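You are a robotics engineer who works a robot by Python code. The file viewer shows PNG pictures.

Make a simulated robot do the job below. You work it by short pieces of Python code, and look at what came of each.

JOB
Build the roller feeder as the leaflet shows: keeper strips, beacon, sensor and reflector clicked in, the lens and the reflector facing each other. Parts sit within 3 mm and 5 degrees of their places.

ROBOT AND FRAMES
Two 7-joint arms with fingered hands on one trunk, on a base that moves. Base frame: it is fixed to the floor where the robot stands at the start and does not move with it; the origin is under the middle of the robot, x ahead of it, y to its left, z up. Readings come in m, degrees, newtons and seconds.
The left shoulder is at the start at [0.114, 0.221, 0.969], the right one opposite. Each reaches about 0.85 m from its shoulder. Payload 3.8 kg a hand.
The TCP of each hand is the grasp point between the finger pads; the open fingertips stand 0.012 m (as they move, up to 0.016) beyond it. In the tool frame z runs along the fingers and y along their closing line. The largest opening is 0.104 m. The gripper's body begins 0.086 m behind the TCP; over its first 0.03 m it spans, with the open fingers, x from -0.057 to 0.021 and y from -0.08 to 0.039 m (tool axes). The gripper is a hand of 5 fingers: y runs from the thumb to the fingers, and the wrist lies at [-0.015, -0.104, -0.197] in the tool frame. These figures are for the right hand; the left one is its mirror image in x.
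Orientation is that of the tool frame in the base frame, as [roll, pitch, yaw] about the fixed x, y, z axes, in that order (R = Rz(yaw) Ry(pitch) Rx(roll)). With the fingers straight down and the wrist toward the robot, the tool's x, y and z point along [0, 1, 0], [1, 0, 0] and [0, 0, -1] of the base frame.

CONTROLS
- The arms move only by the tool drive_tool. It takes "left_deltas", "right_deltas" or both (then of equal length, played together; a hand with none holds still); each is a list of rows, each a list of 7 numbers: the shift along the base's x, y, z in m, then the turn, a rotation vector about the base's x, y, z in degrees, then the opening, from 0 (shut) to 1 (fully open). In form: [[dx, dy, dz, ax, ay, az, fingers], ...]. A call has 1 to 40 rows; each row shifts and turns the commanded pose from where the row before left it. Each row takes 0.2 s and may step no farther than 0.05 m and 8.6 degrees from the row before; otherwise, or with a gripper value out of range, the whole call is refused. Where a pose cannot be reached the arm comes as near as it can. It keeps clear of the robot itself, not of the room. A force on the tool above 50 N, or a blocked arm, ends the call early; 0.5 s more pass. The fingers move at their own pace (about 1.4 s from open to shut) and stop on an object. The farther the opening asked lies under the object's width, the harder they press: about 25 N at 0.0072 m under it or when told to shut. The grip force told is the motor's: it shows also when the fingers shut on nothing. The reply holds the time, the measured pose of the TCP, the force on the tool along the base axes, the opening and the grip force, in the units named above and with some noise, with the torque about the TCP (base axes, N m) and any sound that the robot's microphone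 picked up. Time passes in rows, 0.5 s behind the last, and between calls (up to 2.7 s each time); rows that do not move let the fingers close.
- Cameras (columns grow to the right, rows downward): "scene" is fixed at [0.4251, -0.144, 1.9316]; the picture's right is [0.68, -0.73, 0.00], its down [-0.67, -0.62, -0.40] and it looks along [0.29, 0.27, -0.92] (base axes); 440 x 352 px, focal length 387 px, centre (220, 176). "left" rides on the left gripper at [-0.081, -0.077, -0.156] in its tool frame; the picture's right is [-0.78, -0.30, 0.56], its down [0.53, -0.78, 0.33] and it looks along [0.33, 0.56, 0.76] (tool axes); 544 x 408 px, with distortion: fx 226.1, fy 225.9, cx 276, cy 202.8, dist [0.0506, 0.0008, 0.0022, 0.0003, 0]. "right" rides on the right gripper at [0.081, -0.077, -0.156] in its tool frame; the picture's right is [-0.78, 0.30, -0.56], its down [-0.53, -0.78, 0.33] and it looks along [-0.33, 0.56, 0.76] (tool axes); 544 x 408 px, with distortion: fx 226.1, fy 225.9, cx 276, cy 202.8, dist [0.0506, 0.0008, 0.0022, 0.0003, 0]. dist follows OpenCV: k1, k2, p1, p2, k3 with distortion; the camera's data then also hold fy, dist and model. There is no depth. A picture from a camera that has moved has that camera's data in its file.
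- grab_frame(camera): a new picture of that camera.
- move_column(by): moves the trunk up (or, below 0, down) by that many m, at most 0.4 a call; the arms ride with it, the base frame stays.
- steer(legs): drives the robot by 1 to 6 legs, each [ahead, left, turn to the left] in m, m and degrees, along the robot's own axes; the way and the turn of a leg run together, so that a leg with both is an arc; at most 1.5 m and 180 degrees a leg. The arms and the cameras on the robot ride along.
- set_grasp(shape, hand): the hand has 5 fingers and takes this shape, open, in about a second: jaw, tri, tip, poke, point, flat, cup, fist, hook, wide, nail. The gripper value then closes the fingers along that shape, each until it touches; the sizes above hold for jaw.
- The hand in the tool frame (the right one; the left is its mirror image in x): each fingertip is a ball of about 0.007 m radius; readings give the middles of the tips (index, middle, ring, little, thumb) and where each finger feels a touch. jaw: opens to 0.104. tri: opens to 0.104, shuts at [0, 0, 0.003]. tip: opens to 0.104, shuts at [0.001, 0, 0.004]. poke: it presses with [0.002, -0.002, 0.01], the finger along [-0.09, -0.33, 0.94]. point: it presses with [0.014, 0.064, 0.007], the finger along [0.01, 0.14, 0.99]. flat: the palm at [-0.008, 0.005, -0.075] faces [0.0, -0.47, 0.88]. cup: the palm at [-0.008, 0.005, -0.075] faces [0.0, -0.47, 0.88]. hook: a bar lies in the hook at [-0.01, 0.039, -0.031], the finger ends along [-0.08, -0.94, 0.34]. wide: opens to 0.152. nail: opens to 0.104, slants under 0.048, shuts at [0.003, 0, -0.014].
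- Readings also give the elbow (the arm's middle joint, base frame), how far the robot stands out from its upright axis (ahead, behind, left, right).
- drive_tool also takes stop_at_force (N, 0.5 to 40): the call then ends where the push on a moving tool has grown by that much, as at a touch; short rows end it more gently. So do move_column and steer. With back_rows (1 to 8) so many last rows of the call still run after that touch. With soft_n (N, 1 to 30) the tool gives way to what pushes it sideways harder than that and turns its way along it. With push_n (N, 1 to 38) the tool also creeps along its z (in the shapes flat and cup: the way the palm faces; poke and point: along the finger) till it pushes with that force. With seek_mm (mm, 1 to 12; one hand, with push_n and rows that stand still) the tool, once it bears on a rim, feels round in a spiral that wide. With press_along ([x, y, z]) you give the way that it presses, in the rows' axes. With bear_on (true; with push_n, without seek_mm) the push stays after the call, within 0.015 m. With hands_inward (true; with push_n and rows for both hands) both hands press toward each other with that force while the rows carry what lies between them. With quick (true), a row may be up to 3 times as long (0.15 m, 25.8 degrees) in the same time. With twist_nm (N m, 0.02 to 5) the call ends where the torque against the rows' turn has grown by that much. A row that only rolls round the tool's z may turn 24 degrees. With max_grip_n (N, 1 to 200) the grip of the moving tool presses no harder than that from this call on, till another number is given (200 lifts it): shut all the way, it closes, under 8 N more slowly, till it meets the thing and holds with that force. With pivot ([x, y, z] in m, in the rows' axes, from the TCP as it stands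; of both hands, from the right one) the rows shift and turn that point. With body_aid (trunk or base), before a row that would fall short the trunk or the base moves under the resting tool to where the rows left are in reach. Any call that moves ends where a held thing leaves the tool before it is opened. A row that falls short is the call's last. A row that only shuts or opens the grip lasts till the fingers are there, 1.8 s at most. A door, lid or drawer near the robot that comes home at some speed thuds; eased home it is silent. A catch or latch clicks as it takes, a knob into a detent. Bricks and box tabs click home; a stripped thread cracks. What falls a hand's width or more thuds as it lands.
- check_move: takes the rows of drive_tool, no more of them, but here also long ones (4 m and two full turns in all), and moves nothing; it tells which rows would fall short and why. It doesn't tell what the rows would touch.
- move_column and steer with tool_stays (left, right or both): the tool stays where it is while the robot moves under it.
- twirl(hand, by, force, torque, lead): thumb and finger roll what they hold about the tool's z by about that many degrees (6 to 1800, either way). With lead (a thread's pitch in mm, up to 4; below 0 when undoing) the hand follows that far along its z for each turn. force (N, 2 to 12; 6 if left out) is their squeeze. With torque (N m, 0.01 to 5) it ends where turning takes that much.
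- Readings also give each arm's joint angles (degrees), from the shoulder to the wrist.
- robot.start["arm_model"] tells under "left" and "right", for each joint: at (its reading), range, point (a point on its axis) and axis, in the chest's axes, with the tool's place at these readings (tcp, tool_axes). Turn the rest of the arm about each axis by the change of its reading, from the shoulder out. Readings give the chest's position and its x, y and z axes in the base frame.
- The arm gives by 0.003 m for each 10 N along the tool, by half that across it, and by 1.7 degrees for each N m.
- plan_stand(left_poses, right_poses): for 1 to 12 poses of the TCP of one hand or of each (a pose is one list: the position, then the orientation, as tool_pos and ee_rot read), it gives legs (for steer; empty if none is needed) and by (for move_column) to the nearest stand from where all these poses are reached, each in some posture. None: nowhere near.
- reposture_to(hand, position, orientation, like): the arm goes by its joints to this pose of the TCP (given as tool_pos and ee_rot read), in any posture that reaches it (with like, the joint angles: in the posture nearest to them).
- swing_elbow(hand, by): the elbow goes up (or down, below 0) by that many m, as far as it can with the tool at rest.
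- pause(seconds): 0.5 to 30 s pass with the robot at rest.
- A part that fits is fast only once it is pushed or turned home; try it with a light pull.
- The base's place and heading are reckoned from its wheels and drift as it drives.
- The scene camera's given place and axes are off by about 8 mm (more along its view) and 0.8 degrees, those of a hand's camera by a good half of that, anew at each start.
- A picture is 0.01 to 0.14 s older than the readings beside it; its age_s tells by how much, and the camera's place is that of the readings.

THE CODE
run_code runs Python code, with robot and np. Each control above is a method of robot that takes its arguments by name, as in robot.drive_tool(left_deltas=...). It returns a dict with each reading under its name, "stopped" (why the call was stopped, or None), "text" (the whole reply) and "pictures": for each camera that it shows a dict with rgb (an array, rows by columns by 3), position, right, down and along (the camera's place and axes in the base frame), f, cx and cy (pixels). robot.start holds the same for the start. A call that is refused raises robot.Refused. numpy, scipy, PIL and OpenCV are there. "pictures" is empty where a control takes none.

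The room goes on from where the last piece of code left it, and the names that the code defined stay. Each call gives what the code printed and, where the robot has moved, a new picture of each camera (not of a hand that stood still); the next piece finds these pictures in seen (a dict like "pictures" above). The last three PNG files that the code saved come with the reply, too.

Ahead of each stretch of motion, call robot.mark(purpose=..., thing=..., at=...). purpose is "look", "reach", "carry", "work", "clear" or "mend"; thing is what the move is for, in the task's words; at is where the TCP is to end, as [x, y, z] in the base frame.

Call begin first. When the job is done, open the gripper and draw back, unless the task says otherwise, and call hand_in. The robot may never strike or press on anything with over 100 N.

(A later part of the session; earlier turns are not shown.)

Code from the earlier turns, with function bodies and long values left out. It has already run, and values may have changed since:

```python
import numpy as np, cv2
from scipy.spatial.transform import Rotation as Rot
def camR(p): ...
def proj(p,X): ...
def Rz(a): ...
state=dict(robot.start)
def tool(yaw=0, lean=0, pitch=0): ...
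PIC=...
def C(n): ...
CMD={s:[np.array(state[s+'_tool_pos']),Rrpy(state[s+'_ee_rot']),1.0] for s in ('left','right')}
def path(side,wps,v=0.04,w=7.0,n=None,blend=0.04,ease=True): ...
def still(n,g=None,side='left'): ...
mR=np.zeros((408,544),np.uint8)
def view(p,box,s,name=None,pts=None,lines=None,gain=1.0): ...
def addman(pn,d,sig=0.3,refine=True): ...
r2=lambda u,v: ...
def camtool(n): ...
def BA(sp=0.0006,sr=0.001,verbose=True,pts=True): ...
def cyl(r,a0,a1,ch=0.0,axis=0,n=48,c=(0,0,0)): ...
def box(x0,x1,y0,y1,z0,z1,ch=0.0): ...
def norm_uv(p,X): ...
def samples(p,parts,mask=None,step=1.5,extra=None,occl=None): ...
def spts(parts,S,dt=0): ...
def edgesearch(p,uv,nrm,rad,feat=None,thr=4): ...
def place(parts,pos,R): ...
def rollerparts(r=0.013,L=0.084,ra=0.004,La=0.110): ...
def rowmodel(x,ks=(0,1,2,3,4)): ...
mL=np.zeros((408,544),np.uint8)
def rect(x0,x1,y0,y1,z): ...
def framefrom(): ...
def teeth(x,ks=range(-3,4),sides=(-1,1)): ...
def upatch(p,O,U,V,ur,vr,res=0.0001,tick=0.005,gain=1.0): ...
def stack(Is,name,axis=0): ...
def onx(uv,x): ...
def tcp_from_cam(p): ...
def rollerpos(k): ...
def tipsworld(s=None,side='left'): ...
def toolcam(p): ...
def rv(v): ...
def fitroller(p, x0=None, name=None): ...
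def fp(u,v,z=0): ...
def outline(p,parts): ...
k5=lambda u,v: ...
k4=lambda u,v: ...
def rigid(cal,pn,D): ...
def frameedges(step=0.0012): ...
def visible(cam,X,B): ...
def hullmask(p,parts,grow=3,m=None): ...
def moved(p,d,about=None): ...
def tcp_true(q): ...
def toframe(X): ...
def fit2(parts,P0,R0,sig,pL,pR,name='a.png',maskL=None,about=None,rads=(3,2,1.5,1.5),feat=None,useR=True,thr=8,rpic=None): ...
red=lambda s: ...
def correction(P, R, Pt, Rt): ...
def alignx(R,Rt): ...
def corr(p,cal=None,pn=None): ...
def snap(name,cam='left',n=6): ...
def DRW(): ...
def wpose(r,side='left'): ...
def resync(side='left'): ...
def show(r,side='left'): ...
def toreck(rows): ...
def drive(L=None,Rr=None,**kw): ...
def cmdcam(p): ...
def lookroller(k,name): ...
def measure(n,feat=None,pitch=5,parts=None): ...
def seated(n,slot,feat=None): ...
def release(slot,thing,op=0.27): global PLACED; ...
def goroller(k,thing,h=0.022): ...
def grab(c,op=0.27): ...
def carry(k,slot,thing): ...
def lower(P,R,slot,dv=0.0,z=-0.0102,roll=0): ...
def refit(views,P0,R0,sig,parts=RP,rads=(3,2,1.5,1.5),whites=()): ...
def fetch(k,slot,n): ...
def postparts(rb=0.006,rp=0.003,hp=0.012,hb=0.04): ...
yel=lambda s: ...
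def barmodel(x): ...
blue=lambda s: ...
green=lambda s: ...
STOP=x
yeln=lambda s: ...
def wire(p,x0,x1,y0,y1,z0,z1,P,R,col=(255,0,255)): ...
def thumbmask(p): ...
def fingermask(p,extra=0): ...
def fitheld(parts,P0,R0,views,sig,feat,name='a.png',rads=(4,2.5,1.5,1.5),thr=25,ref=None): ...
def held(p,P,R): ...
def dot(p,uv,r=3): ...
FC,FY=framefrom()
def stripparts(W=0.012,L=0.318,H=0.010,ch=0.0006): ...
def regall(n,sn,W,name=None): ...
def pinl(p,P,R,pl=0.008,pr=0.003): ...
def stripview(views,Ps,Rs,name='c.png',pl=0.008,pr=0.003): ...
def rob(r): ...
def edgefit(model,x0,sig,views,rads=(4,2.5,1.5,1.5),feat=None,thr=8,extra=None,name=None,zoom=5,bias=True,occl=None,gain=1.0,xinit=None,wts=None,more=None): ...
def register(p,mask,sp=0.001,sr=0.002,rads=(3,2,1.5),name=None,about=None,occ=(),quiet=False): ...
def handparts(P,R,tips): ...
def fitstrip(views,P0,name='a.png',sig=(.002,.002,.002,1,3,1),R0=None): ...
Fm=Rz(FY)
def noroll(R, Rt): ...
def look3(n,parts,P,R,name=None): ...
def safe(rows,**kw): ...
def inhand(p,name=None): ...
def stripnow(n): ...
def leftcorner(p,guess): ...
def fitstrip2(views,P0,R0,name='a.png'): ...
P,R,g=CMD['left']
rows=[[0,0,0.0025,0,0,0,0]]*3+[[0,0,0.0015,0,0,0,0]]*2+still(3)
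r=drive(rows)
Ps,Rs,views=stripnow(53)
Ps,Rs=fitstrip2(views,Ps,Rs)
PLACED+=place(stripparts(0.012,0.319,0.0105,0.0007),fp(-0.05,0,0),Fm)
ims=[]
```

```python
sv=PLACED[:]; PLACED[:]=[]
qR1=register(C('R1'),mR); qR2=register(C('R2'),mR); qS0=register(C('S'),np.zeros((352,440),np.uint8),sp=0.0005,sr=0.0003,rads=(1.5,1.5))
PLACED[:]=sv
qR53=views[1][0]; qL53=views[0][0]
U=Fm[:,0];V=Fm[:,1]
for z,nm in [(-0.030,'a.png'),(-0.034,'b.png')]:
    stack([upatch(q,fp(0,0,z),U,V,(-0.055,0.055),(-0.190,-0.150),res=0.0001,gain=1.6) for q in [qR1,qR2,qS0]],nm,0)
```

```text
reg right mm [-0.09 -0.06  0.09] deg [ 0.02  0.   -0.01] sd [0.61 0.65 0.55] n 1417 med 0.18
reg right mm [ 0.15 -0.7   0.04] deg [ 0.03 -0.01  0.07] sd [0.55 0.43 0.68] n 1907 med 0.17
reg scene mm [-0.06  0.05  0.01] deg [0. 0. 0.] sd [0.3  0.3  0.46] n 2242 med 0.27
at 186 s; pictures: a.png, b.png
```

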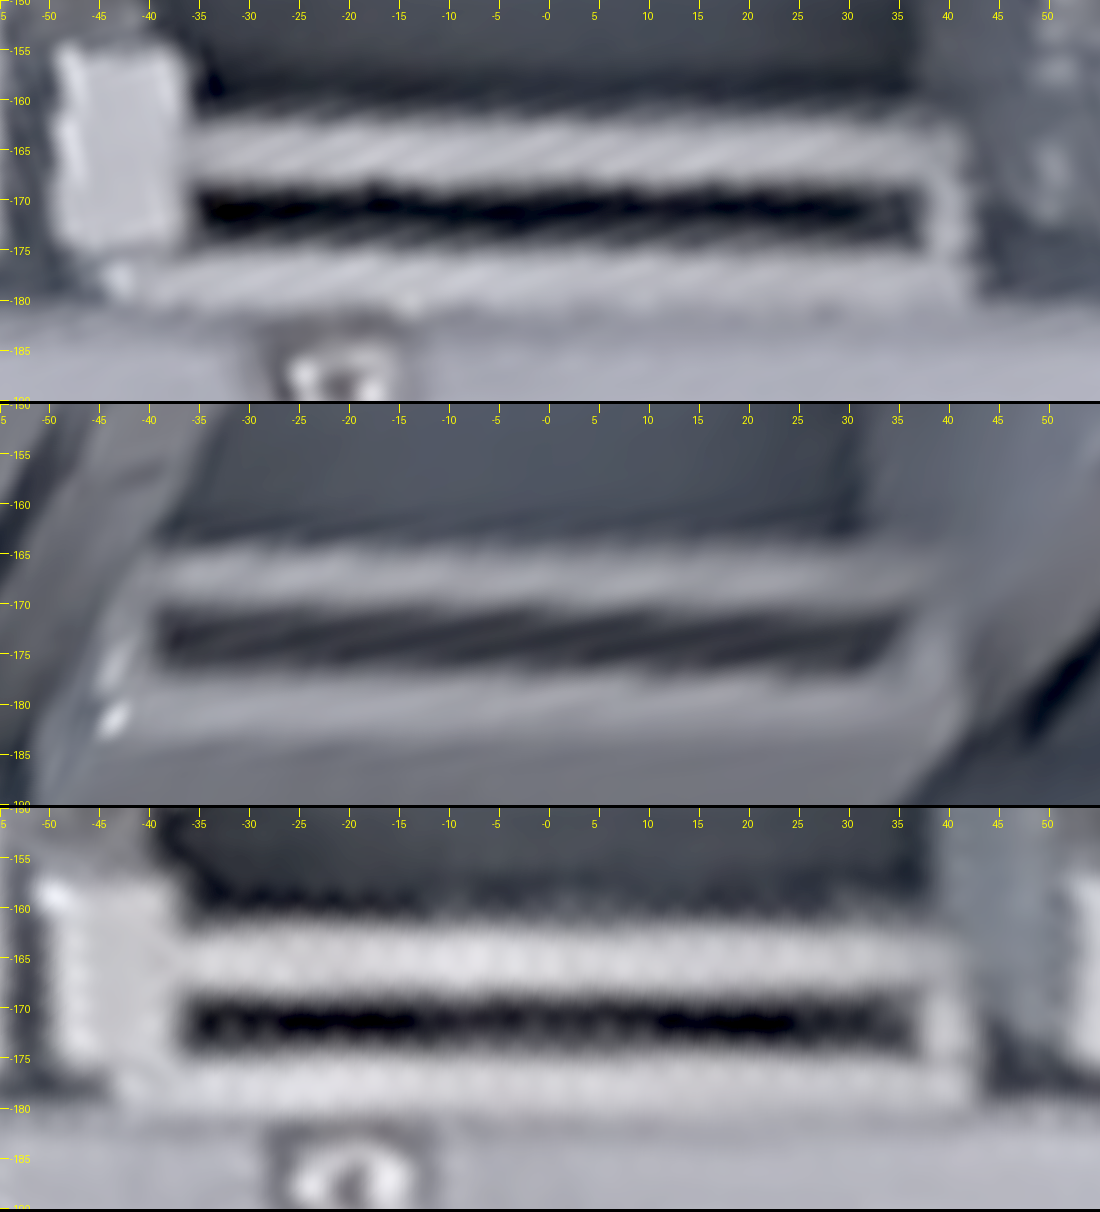

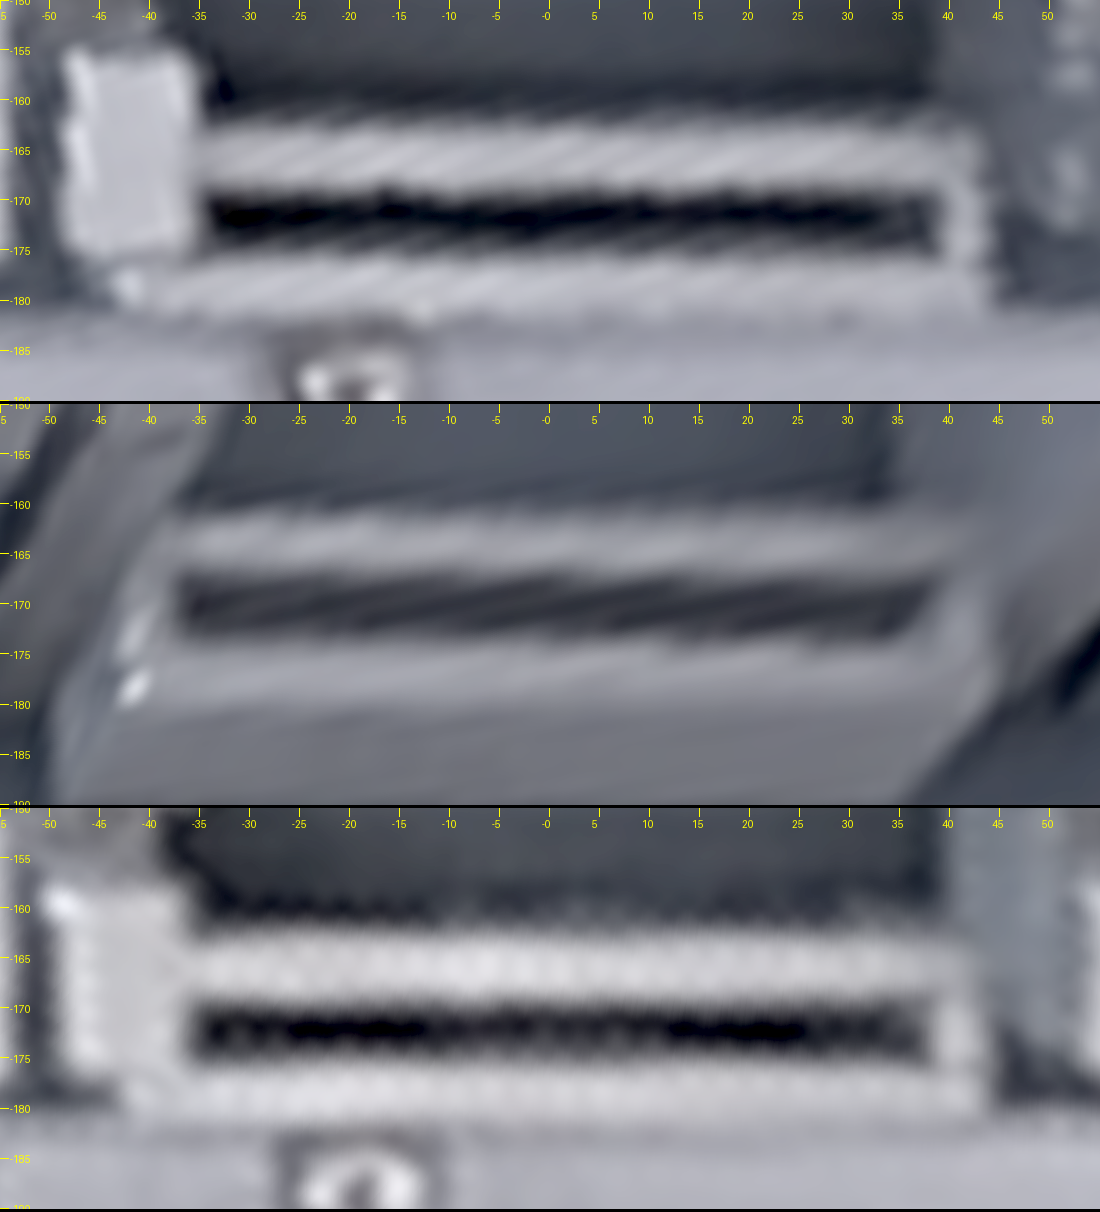

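```python
SLOT=fp(0,-0.172,-0.032)
X=np.array([0.6528,0.1185,0.92]); ims=[]
for n in PIC:
    if n[0] not in 'LRS' or n=='Lt': continue
    try: p=C(n)
    except Exception as e: print(n,e); continue
    c=(X-p['position'])@camR(p).T; u=proj(p,X)[0]
    if c[2]>0 and 0<u[0]<p['rgb'].shape[1] and 0<u[1]<p['rgb'].shape[0] and np.hypot(c[0],c[1])<1.7*c[2]: print(n,(p['position']).round(3),u.round(0),c[2].round(3))
```

```text
S [ 0.425 -0.142  1.928] [203. 202.] 1.062
S0 [ 0.425 -0.142  1.928] [203. 202.] 1.062
R0 [ 0.4   -0.066  1.362] [ 98. 118.] 0.414
L0 [0.448 0.201 1.315] [410. 160.] 0.387
L1 [ 0.653 -0.051  1.315] [359. 394.] 0.322
L2 [0.687 0.336 1.13 ] [405.  34.] 0.225
S5 [ 0.425 -0.142  1.928] [203. 202.] 1.062
L7 [0.658 0.484 1.138] [329.  14.] 0.325
R7 [ 0.406 -0.488  1.251] [  2. 370.] 0.447
R9 [ 0.406 -0.489  1.25 ] [  3. 370.] 0.448
R10 [ 0.406 -0.489  1.251] [  3. 370.] 0.448
R12 [ 0.406 -0.489  1.251] [  3. 370.] 0.448
R13 [ 0.406 -0.489  1.251] [  2. 371.] 0.448
R15 [ 0.406 -0.489  1.251] [  2. 371.] 0.448
R16 [ 0.406 -0.489  1.25 ] [  2. 371.] 0.448
R18 [ 0.406 -0.489  1.251] [  3. 370.] 0.448
R19 [ 0.406 -0.49   1.25 ] [  2. 371.] 0.448
R21 [ 0.406 -0.489  1.25 ] [  2. 371.] 0.447
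R22 [ 0.406 -0.489  1.25 ] [  2. 371.] 0.448
R24 [ 0.406 -0.49   1.25 ] [  2. 371.] 0.448
R25 [ 0.406 -0.489  1.25 ] [  2. 371.] 0.448
S2 [ 0.425 -0.142  1.928] [203. 202.] 1.062
S3 [ 0.425 -0.142  1.928] [203. 202.] 1.062
S4 [ 0.425 -0.142  1.928] [203. 202.] 1.062
S_35 [ 0.425 -0.142  1.928] [203. 202.] 1.062
S_36 [ 0.425 -0.142  1.928] [203. 202.] 1.062
S_37 [ 0.425 -0.142  1.928] [203. 202.] 1.062
S_38 [ 0.425 -0.142  1.928] [203. 202.] 1.062
L40 [ 0.541 -0.261  1.107] [108. 364.] 0.313
S_40 [ 0.425 -0.142  1.928] [203. 202.] 1.062
L41 [ 0.541 -0.262  1.103] [100. 370.] 0.306
S_41 [ 0.425 -0.142  1.928] [203. 202.] 1.062
L42 [ 0.541 -0.262  1.103] [100. 370.] 0.306
L43 [ 0.541 -0.262  1.103] [100. 370.] 0.307
L44 [ 0.541 -0.261  1.105] [103. 368.] 0.308
L45 [ 0.541 -0.261  1.105] [103. 368.] 0.308
L46 [ 0.541 -0.261  1.105] [103. 368.] 0.308
S_46 [ 0.425 -0.142  1.928] [203. 202.] 1.062
L47 [ 0.549 -0.27   1.104] [109. 340.] 0.326
S_47 [ 0.425 -0.142  1.928] [203. 202.] 1.062
L48 [ 0.549 -0.27   1.104] [109. 341.] 0.326
S_48 [ 0.425 -0.142  1.928] [203. 202.] 1.062
L49 [ 0.544 -0.264  1.1  ] [101. 358.] 0.312
S_49 [ 0.425 -0.142  1.928] [203. 202.] 1.062
L50 [ 0.544 -0.265  1.094] [ 96. 359.] 0.307
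S_50 [ 0.425 -0.142  1.928] [203. 202.] 1.062
L51 [ 0.544 -0.265  1.094] [ 96. 359.] 0.307
S_51 [ 0.425 -0.142  1.928] [203. 202.] 1.062
L52 [ 0.545 -0.263  1.093] [ 88. 361.] 0.301
S_52 [ 0.425 -0.142  1.928] [203. 202.] 1.062
L53 [ 0.544 -0.263  1.092] [ 86. 361.] 0.301
S_53 [ 0.425 -0.142  1.928] [203. 202.] 1.062
at 186 s; pictures: none, as the robot has not moved
```

```python
X=np.array([0.71,0.10,0.92]); ims=[]
def crop(n,X,hw,hh,s,gain=1.4):
    p=C(n); u=proj(p,X)[0]; return view(p,(u[0]-hw,u[1]-hh,u[0]+hw,u[1]+hh),s,gain=gain)
stack([crop('L0',X,70,70,6),crop('R0',X,70,70,6)],'a.png',1)
stack([crop('L2',X,110,80,4),crop('L1',X,90,80,4)],'b.png',1)
for n in ['L3','L4','L7','L23','L26','L30','L31','L32','L33','L8','L11','L14','L17','L20']:
    p=C(n); print(n,p['position'].round(3),proj(p,np.array([[0.745,0.125,0.93],[0.75,0.07,0.93],[0.66,0.065,0.93]])).round(0).tolist())
```

```text
L3 [0.689 0.345 1.042] [[271.0, 67.0], [256.0, 45.0], [311.0, -68.0]]
L4 [0.69  0.344 1.02 ] [[253.0, 53.0], [239.0, 31.0], [294.0, -97.0]]
L7 [0.658 0.484 1.138] [[285.0, 74.0], [275.0, 60.0], [308.0, 0.0]]
L23 [0.7   0.257 1.045] [[309.0, 120.0], [284.0, 85.0], [371.0, -44.0]]
L26 [0.696 0.301 1.044] [[288.0, 91.0], [268.0, 64.0], [338.0, -54.0]]
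L30 [0.576 0.271 1.083] [[533.0, -53.0], [679.0, -176.0], [1164.0, -257.0]]
L31 [0.574 0.245 1.051] [[487.0, -76.0], [637.0, -218.0], [1175.0, -358.0]]
L32 [0.576 0.245 1.051] [[490.0, -77.0], [644.0, -221.0], [1209.0, -371.0]]
L33 [0.574 0.244 1.087] [[475.0, -5.0], [586.0, -97.0], [876.0, -99.0]]
L8 [0.684 0.52  1.044] [[236.0, 6.0], [228.0, -5.0], [261.0, -90.0]]
L11 [0.684 0.565 1.044] [[229.0, -6.0], [222.0, -15.0], [252.0, -96.0]]
L14 [0.692 0.388 1.041] [[259.0, 45.0], [246.0, 27.0], [295.0, -77.0]]
L17 [0.689 0.433 1.044] [[251.0, 32.0], [240.0, 17.0], [283.0, -79.0]]
L20 [0.688 0.477 1.045] [[244.0, 18.0], [234.0, 6.0], [272.0, -84.0]]
at 186 s; pictures: a.png, b.png
```

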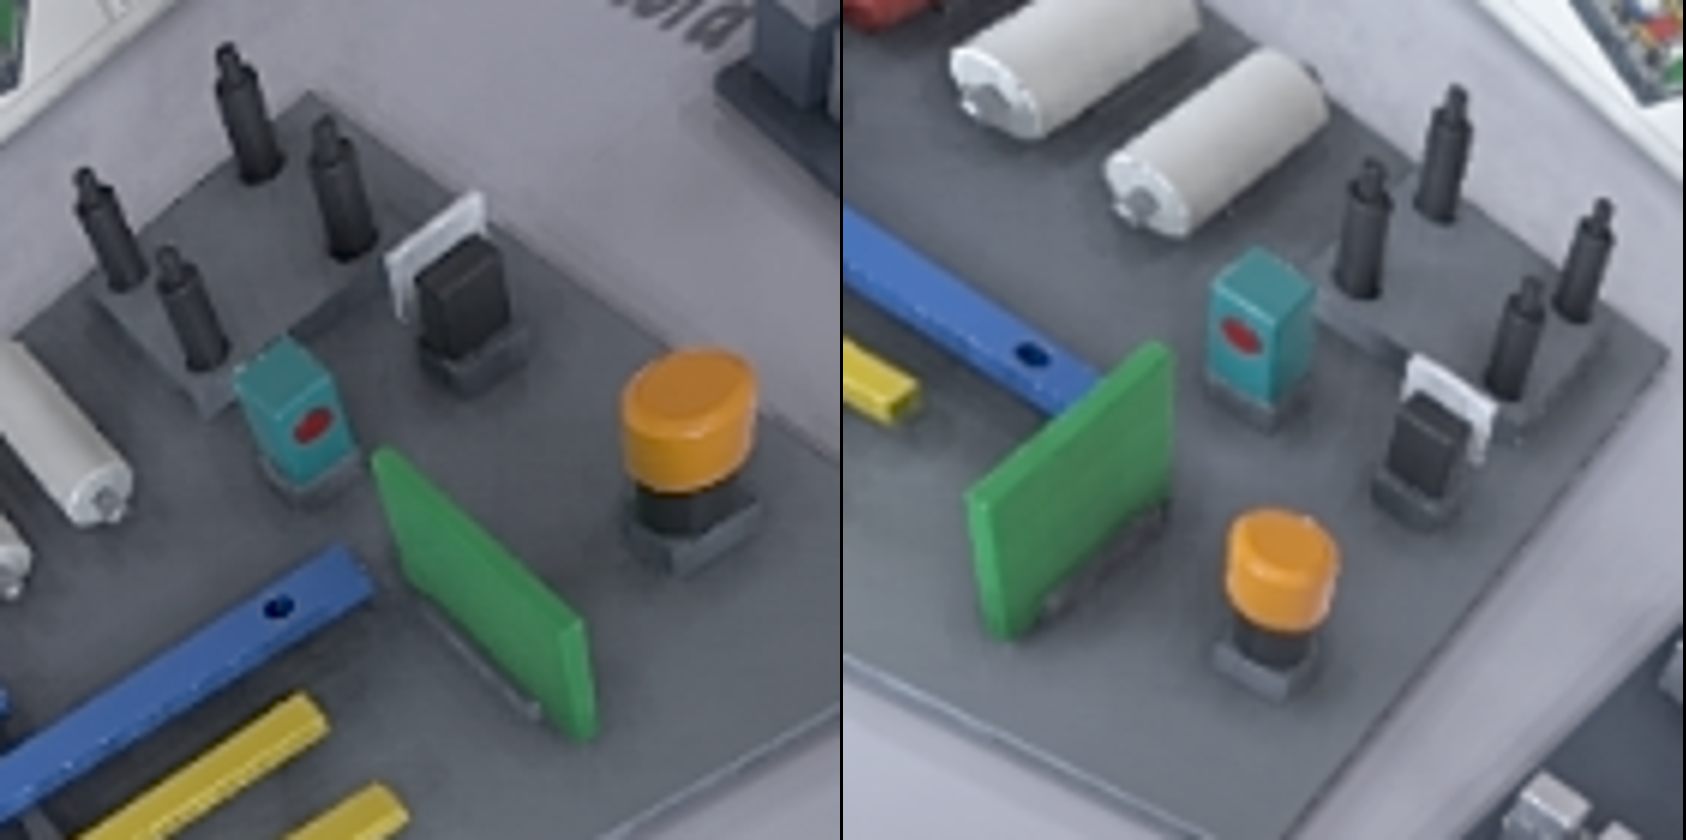

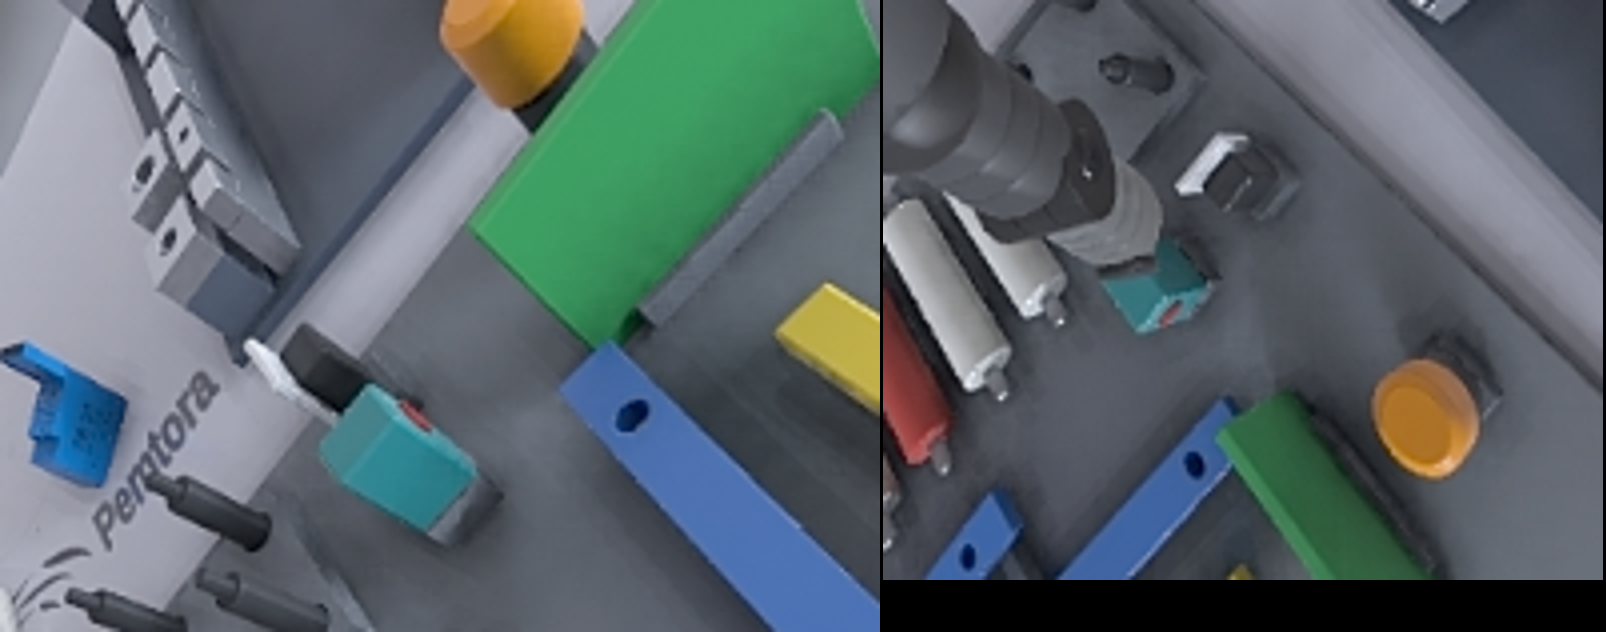

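```python
import inspect
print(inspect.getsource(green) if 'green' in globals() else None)
orange=lambda s:(s[...,0]-s[...,2])
Z=np.zeros((352,440),np.uint8)
vS=(qS0,Z); vL0=(C('L0'),mL); vR0=(C('R0'),mR); vL1=(C('L1'),mL); vL2=(C('L2'),mL)
def beamodel(x): return [cyl(x[3],x[2]-x[4],x[2],x[5],axis=2,n=32,c=(x[0],x[1],0))]
x,sd,info=edgefit(beamodel,[0.66,0.065,0.955,0.015,0.03,0.002],[.005,.005,.005,.003,.005,.001],[vS,vL0,vR0,vL1,vL2],feat=orange,rads=(6,4,2.5,1.5,1.5),thr=25,name='a.png',zoom=7)
print(x.round(4),sd.round(4),info); BEA=x
x,sd,info=edgefit(barmodel,[0.6528,0.1185,0.9502,3.1,0.076,0.006,0.068],[.002,.002,.002,2,.002,.002,.005],[vS,vL0,vR0,vL1,vL2],feat=green,rads=(3,2.5,1.5,1.5),thr=20,name='b.png',zoom=5)
print(x.round(4),sd.round(4),info)
```

```text
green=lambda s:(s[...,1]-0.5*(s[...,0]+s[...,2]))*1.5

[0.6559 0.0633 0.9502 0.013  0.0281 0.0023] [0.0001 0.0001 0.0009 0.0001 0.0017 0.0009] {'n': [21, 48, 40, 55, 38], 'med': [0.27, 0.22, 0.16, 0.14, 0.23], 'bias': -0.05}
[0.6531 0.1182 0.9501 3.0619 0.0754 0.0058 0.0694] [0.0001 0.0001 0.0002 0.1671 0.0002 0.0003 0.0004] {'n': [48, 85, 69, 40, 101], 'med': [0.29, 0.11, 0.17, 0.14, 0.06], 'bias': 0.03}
at 186 s; pictures: a.png, b.png
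```

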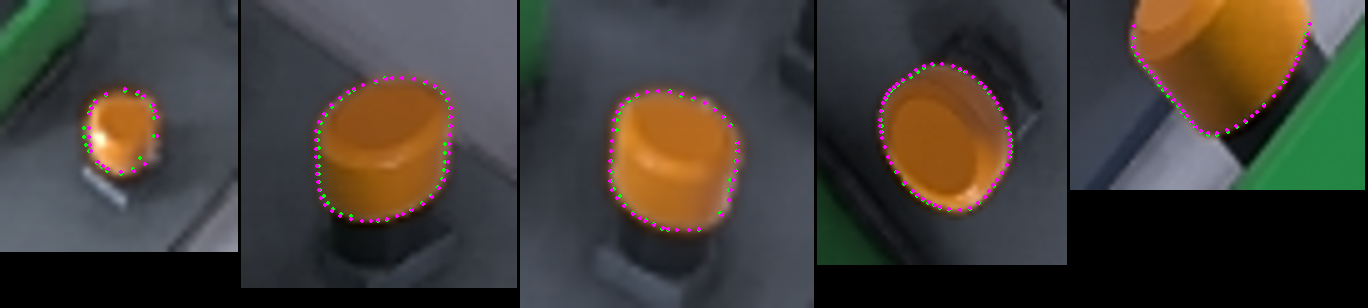

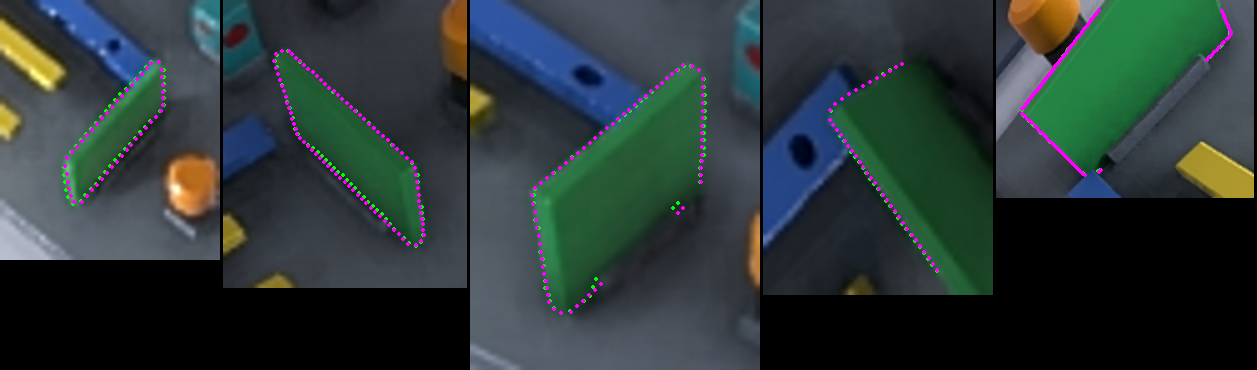

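```python
STOP=x.copy(); SP=np.array([0.6531,0.1182,0.9501]); SY=3.06
P,R,g=CMD['left']
def chk(wps,**k):
    rows=path('left',wps,v=0.12,w=20,ease=False,**k); t=robot.check_move(left_deltas=toreck(rows))['text']; return t[:330]
print(robot.check_move(left_deltas=toreck(path('left',[(P+[0,0,0.05],R,0.2)],n=1)))['text'])
for lean in [0,8,16,24]:
    Rg=tool(-90+SY,lean); Rp=tool(-90+FY,lean)
    print(lean,chk([(P+[0,0,0.05],R,0.2),(np.array([0.67,-0.05,1.0]),tool(-45,lean/2),0.2),(SP+[0,0,0.04],Rg,0.2),(SP+[0,0,-0.006],Rg,0.2),(SP+[0,0,0.10],Rg,0),(SLOT+[0,0,0.14],Rp,0),(SLOT+[0,0,0.045],Rp,0)],blend=0.001))
```

```text
every row is in reach
left fingertips at the last pose, as now bent (base frame): [[0.638, -0.203, 0.987], [0.64, -0.185, 0.987], [0.626, -0.167, 1.057], [0.627, -0.155, 1.061], [0.618, -0.193, 0.988]]
0 every row is in reach
left fingertips at the last pose, as now bent (base frame): [[0.651, -0.378, 0.938], [0.669, -0.38, 0.938], [0.685, -0.367, 1.008], [0.697, -0.368, 1.013], [0.661, -0.358, 0.939]]
8 every row is in reach
left fingertips at the last pose, as now bent (base frame): [[0.652, -0.378, 0.937], [0.669, -0.38, 0.939], [0.676, -0.366, 1.011], [0.687, -0.367, 1.018], [0.661, -0.359, 0.939]]
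16 every row is in reach
left fingertips at the last pose, as now bent (base frame): [[0.653, -0.378, 0.936], [0.67, -0.381, 0.941], [0.666, -0.365, 1.012], [0.676, -0.366, 1.02], [0.662, -0.359, 0.939]]
24 every row is in reach
left fingertips at the last pose, as now bent (base frame): [[0.654, -0.378, 0.935], [0.67, -0.38, 0.943], [0.657, -0.364, 1.013], [0.666, -0.365, 1.022], [0.662, -0.358, 0.939]]
at 186 s; pictures: scene
```

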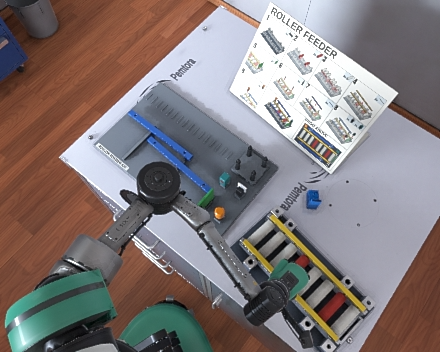

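```python
P,R,g=CMD['left']
robot.mark(purpose='clear',thing='front keeper strip',at=[float(P[0]),float(P[1]),0.98])
rows=[[0,0,-0.0025,0,0,0,0.0],[0,0,0,0,0,0,0.17]]
r=drive(rows)
P,R,g=CMD['left']
Rg=tool(-90+SY,0); pre=SP+[0,0,0.025]
robot.mark(purpose='reach',thing='end stop',at=[float(v) for v in pre])
rows=path('left',[(P+[0,0,0.06],R,0.17),(np.array([0.665,-0.05,1.02]),tool(-45,0),0.17),(SP+[0,0,0.07],Rg,0.17),(pre,Rg,0.17)],v=0.04,w=7.5,blend=0.035)
print(len(rows)); r=safe(rows+still(2,0.17))
p=snap('L54'); q=corr(p)
x,sd,info=edgefit(barmodel,np.r_[SP,SY,0.0757,0.006,0.07],[.002,.002,.001,1,.0003,.0002,.0005],[(q,fingermask(p))],feat=green,rads=(4,2.5,1.5,1.5),thr=20,name='b.png',zoom=5)
print(x.round(4),sd.round(4),info)
```

```text
t 187.6 stop None pos [ 0.6284 -0.194   0.94  ] err mm [-1.9  0.9  0.3] [-0.1  0.1  0. ] F [0.5, 0.3, 0.3] T [-0.01, -0.02, 0.0] w 0.0188 gf 0.1 q [86, 36, -86, 117, 44, -94, 96] elb z 1.1301 base [0.1577, -0.0815, -20.0]
15
t 191.3 stop None pos [0.6511 0.12   0.9735] err mm [-2.   1.8 -1.6] [0.1 0.  0.1] F [0.03, 0.26, -0.29] T [0.0, 0.03, -0.01] w 0.0189 gf 0.1 q [81, 97, -76, 111, 122, -67, -60] elb z 1.182 base [0.1576, -0.0815, -20.0]
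[0.6526 0.1163 0.9492 1.3744 0.0757 0.0057 0.0694] [0.0003 0.0004 0.0009 0.3523 0.0003 0.0002 0.0005] {'n': [86], 'med': [0.23], 'bias': -0.14}
at 191 s; pictures: scene, left, b.png
```

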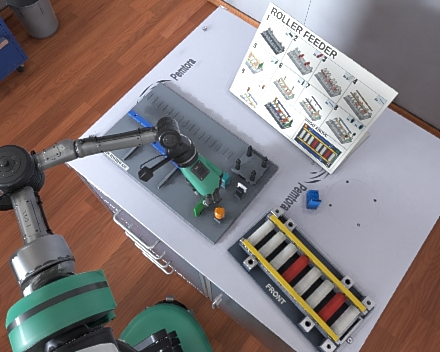

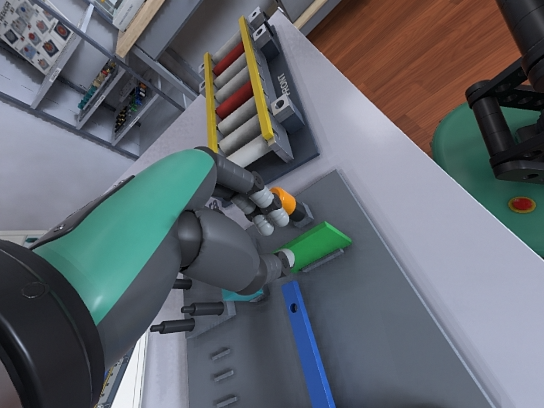

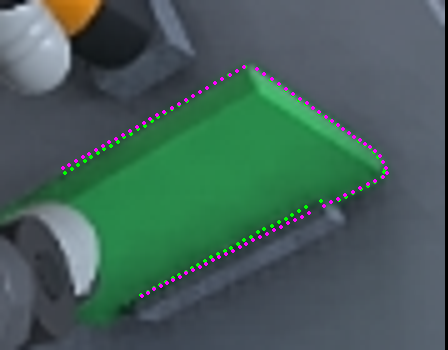

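```python
bars=place([box(-0.026,0.026,0.003,0.009,-0.07,-0.060),box(-0.026,0.026,-0.009,-0.003,-0.07,-0.060)],SP,Rz(SY))
p=PIC['L54']; q=corr(p)
m=hullmask(q,bars[:1],5,fingermask(p))
x,sd,info=edgefit(barmodel,np.r_[SP,SY,0.0757,0.006,0.0696],[.002,.002,.001,0.3,.0002,.0002,.0003],[(q,m)],feat=green,rads=(4,2.5,1.5,1.5),thr=20,name='b.png',zoom=7)
print(x.round(4),sd.round(4),info, wpose(state)[0].round(4), tcp_true(q)[0].round(4))
qc=cmdcam(p)
x,sd,info=edgefit(barmodel,np.r_[SP,SY,0.0757,0.006,0.0696],[.003,.003,.001,0.3,.0002,.0002,.0003],[(qc,m)],feat=green,rads=(6,4,2.5,1.5,1.5),thr=20,name='a.png',zoom=7)
print('cmd',x.round(4),sd.round(4),info,state['left_fingertips'])
```

```text
[0.6526 0.1177 0.9499 3.1101 0.0757 0.006  0.0696] [0.0003 0.0004 0.0009 0.2616 0.0002 0.0002 0.0003] {'n': [53], 'med': [0.05], 'bias': -0.02} [0.6511 0.12   0.9735] [0.6513 0.1195 0.9741]
cmd [0.6545 0.116  0.9501 3.0291 0.0757 0.006  0.0696] [0.0003 0.0005 0.0009 0.2631 0.0002 0.0002 0.0003] {'n': [53], 'med': [0.04], 'bias': -0.01} [[-0.0084, 0.0165, 0.0035], [0.008, 0.0159, 0.0045], [0.0251, -0.0064, -0.0554], [0.0355, -0.0078, -0.0617], [0.0002, -0.0174, 0.0035]]
at 191 s; pictures: b.png, a.png
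```

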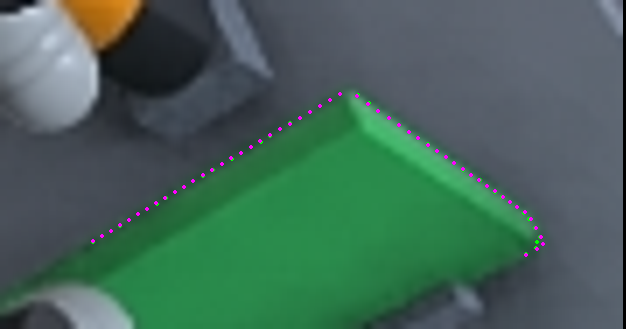

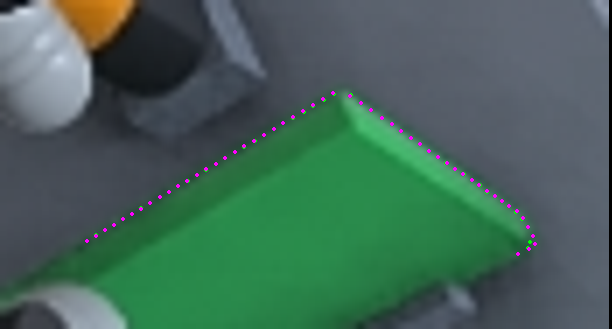

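```python
tg=np.array([0.6543,0.1158,0.9450])
robot.mark(purpose='reach',thing='end stop',at=[float(v) for v in tg])
rows=path('left',[(tg+[0,0,0.015],Rg,0.17),(tg,Rg,0.17)],v=0.012,blend=0.008)
r=safe(rows+[[0,0,0,0,0,0,0.0]]+still(2,0),max_grip_n=12)
print(r['left_fingertips'],r.get('left_touch'))
p=snap('L55'); qc=cmdcam(p); m=hullmask(qc,bars[:1],5,fingermask(p))
x,sd,info=edgefit(barmodel,np.r_[SP,SY,0.0757,0.006,0.0696],[.003,.003,.001,0.5,.0002,.0002,.0003],[(qc,m)],feat=green,rads=(6,4,2.5,1.5,1.5),thr=20,name='a.png',zoom=7)
print('cmd',x.round(4),sd.round(4),info)
```

```text
t 194.3 stop None pos [0.6527 0.1167 0.9426] err mm [-1.6  0.9 -2.4] [0.1 0.  0.2] F [0.19, 0.05, -0.22] T [-0.01, 0.02, 0.02] w 0.0019 gf 11.7 q [78, 96, -78, 110, 122, -62, -62] elb z 1.1789 base [0.1577, -0.0815, -20.0]
   {'left_touch': [[-0.0092, 0.003, 0.0041], [0.0087, 0.0032, 0.0032], None, None, [0.0005, -0.0033, 0.0036]]}
[[-0.0093, 0.0078, 0.0036], [0.0082, 0.0076, 0.0037], [0.0247, -0.0074, -0.0635], [0.0363, -0.0064, -0.0691], [0.0006, -0.0093, 0.003]] [[-0.0092, 0.003, 0.0041], [0.0087, 0.0032, 0.0032], None, None, [0.0005, -0.0033, 0.0036]]
cmd [0.655  0.1154 0.9508 3.4177 0.0757 0.0061 0.0696] [0.0003 0.0005 0.0009 0.3981 0.0002 0.0002 0.0003] {'n': [42], 'med': [0.24], 'bias': 0.03}
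at 194 s; pictures: scene, left, a.png
```

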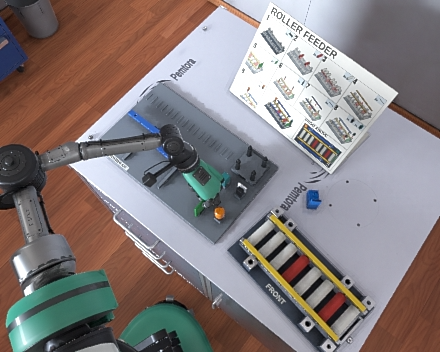

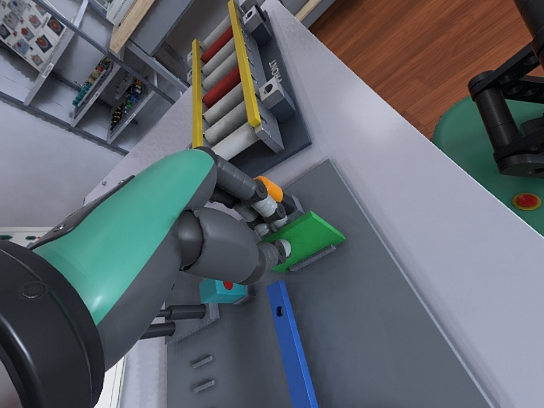

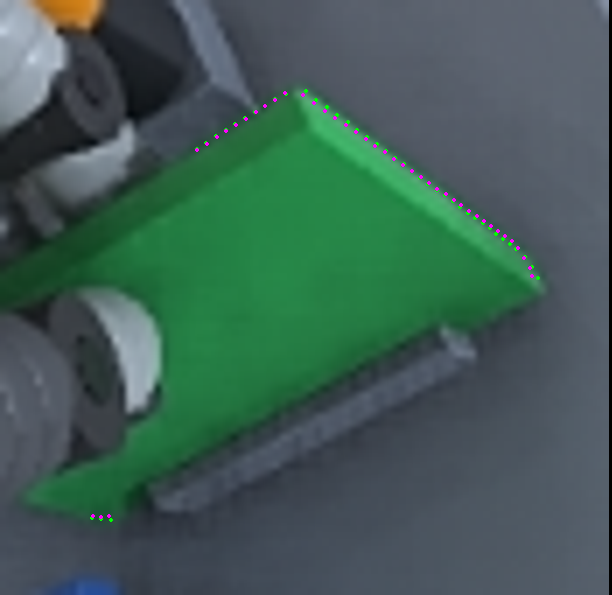

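```python
P,R,g=CMD['left']
Rp=tool(-90+FY,0); tg=fp(0,-0.172,0.004+0.063)
robot.mark(purpose='carry',thing='end stop',at=[float(v) for v in tg])
rows=path('left',[(P+[0,0,0.02],R,0)],v=0.01,ease=False)
rows=path('left',[(P+[0,0,0.095],R,0),(np.r_[tg[:2],1.04],Rp,0),(tg,Rp,0)],v=0.035,blend=0.025)
print(len(rows)); r=safe(rows+still(3))
stopparts=[box(-0.038,0.038,-0.003,0.003,0,0.070,0.0006)]
P,R=wpose(state); P0=P+[0,0,-0.063]; R0=Fm
views=look3(56,stopparts,P0,R0)
def fitpart(parts,views,P0,R0,feat=None,sig=(.002,.002,.001,1.5,1.5,1.5),name='a.png',thr=20,rads=(4,2.5,1.5,1.5),wts=(1,1.3,1.0),zoom=6,gain=1.2):
    x,sd,info=edgefit(lambda x:place(parts,P0+Fm@x[:3],R0@rv(x[3:6])),np.zeros(6),sig,views,feat=feat,rads=rads,thr=thr,name=name,wts=list(wts),zoom=zoom,gain=gain)
    P,R=P0+Fm@x[:3],R0@rv(x[3:6])
    print('part',(toframe(P)*1000).round(2),'rot',Rot.from_matrix(Fm.T@R).as_rotvec(degrees=True).round(2),'sd',(sd[:3]*1000).round(2),sd[3:6].round(2),info)
    return P,R
Ps,Rs=fitpart(stopparts,views,P0,R0,green)
```

```text
20
t 199.0 stop None pos [ 0.6603 -0.371   0.9943] err mm [-0.3 -0.6 -2.8] [0.  0.1 0.2] F [-0.04, 0.15, -0.51] T [0.0, 0.01, 0.01] w 0.0017 gf 12.1 q [94, 11, -82, 64, 99, -62, -26] elb z 1.1635 base [0.1576, -0.0815, -20.0]
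   {'left_touch': [[-0.0088, 0.0027, 0.0037], [0.0089, 0.0022, 0.0026], None, None, [0.0005, -0.0037, 0.0032]]}
reg left mm [ 0.28 -0.3  -0.28] deg [-0.01 -0.01 -0.01] sd [0.11 0.11 0.24] n 351 med 0.24
reg right mm [ 0.37 -0.86 -0.49] deg [-0.05 -0.   -0.01] sd [0.45 0.46 0.56] n 466 med 0.16
reg scene mm [0.07 0.12 0.03] deg [ 0. -0. -0.] sd [0.37 0.35 0.48] n 275 med 0.32
part [  -0.61 -169.48    2.47] rot [ 2.65  0.23 -2.6 ] sd [0.2  0.14 0.19] [0.22 0.23 0.28] {'n': [102, 71, 13], 'med': [0.06, 0.12, 0.19], 'bias': -0.1}
at 199 s; pictures: scene, left, a.png
```

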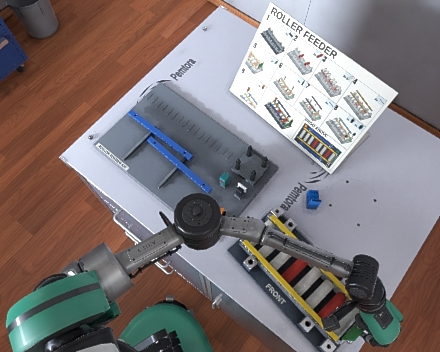

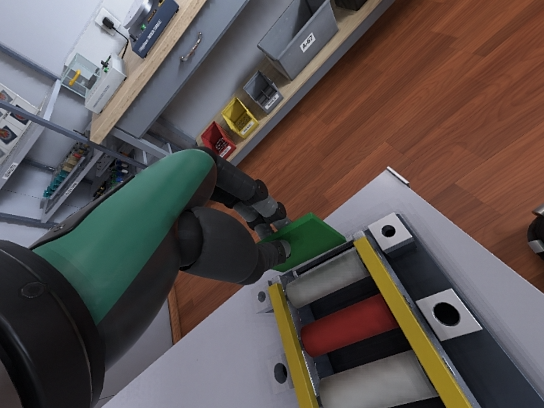

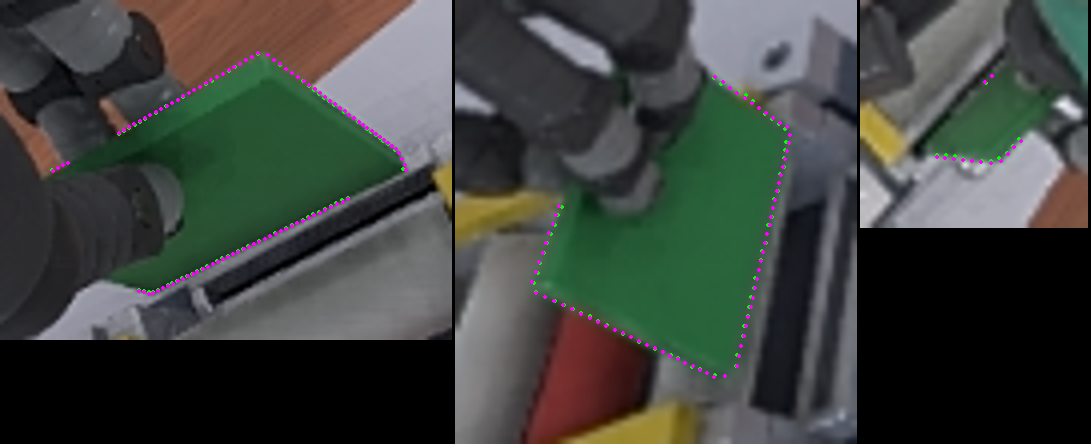

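```python
qL=views[0][0]; qR=views[1][0]
stack([upatch(q,fp(0,0,-0.032),U,V,(-0.055,0.055),(-0.190,-0.150),res=0.0001,gain=1.6) for q in [qL,qR]],'a.png',0)
def slotm(x): return [rect(x[0]-x[3]/2,x[0]+x[3]/2,x[1]-x[4]/2,x[1]+x[4]/2,x[2])@Fm.T+FC]
W=place(stopparts,Ps,Rs)
vv=[(qL,hullmask(qL,W+PLACED,1,views[0][1])),(qR1,hullmask(qR1,[box(-0.056,-0.044,-0.17,0.17,-0.05,0)@Fm.T+FC],1,mR)),(qR2,mR)]
x,sd,info=edgefit(slotm,[0,-0.172,-0.032,0.077,0.007],[.001,.001,.001,.001,.001],vv,rads=(1.5,1.5,1.5),thr=15,name='b.png',zoom=9,gain=1.4)
print((x*1000).round(2),(sd*1000).round(2),info)
```

```text
[  -0.24 -172.04  -31.87   77.17    7.35] [0.41 0.09 0.2  0.71 0.32] {'n': [37, 48, 56], 'med': [0.08, 0.09, 0.11], 'bias': -0.03}
at 199 s; pictures: a.png, b.png
```

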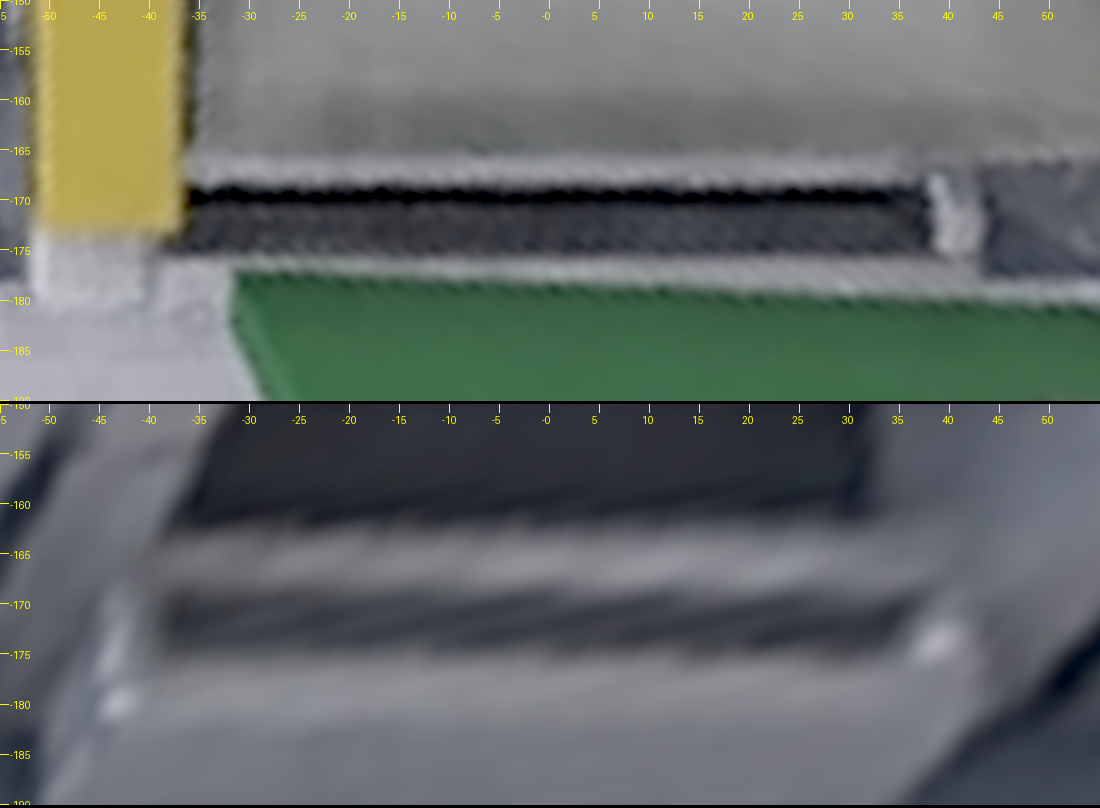

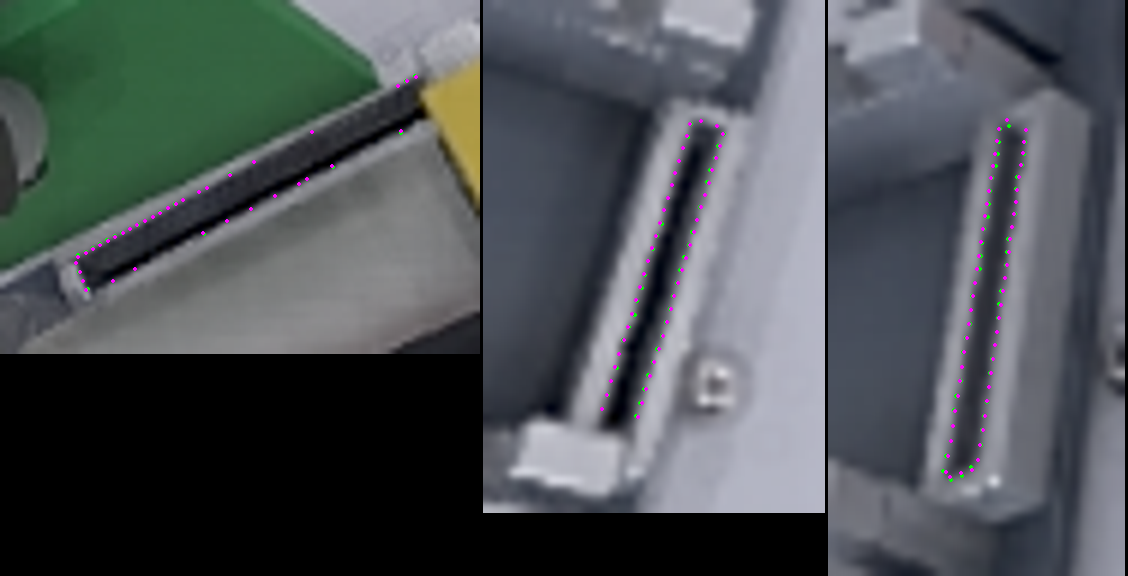

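```python
Pt=fp(0,-0.172,-0.0285); Ph,Rh=correction(Ps,Rs,Pt,Fm)
robot.mark(purpose='carry',thing='end stop',at=[float(v) for v in Ph])
rows=path('left',[(Ph+[0,0,0.012],Rh,0),(Ph,Rh,0)],v=0.008,blend=0.006)
r=safe(rows+still(3))
views=look3(57,stopparts,Pt,Fm)
vv=[(q,hullmask(q,PLACED+[box(-0.056,-0.044,-0.17,0.17,-0.05,0)@Fm.T+FC][:1] if i!=1 else [box(-0.056,-0.044,-0.17,0.17,-0.05,0)@Fm.T+FC],1,m)) if i<2 else (q,m) for i,(q,m) in enumerate(views)]
Ps,Rs=fitpart(stopparts,vv,Pt,Fm,green)
```

```text
t 200.9 stop None pos [ 0.6609 -0.3708  0.9653] err mm [-0.2 -0.8 -0.8] [ 0.3  0.2 -0.1] F [0.22, 0.15, -0.28] T [0.0, 0.03, 0.02] w 0.0028 gf 12.2 q [90, 14, -82, 68, 96, -56, -24] elb z 1.1448 base [0.1576, -0.0815, -20.0]
   {'left_touch': [[-0.0073, 0.0028, 0.0033], [0.0095, 0.003, 0.0026], None, None, [0.0006, -0.0039, 0.0034]]}
reg left mm [ 0.15 -0.94 -0.18] deg [-0.01 -0.01 -0.01] sd [0.09 0.09 0.22] n 346 med 0.3
reg right mm [ 0.44 -0.83 -0.42] deg [-0.05 -0.   -0.01] sd [0.45 0.46 0.56] n 467 med 0.16
reg scene mm [0.08 0.08 0.02] deg [ 0. -0. -0.] sd [0.4  0.37 0.49] n 255 med 0.34
part [  -0.59 -172.04  -28.02] rot [-0.79  1.2   0.34] sd [0.3  0.36 0.27] [0.37 0.32 0.39] {'n': [54, 65, 9], 'med': [0.06, 0.11, 0.18], 'bias': -0.07}
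at 201 s; pictures: scene, left, a.png
```

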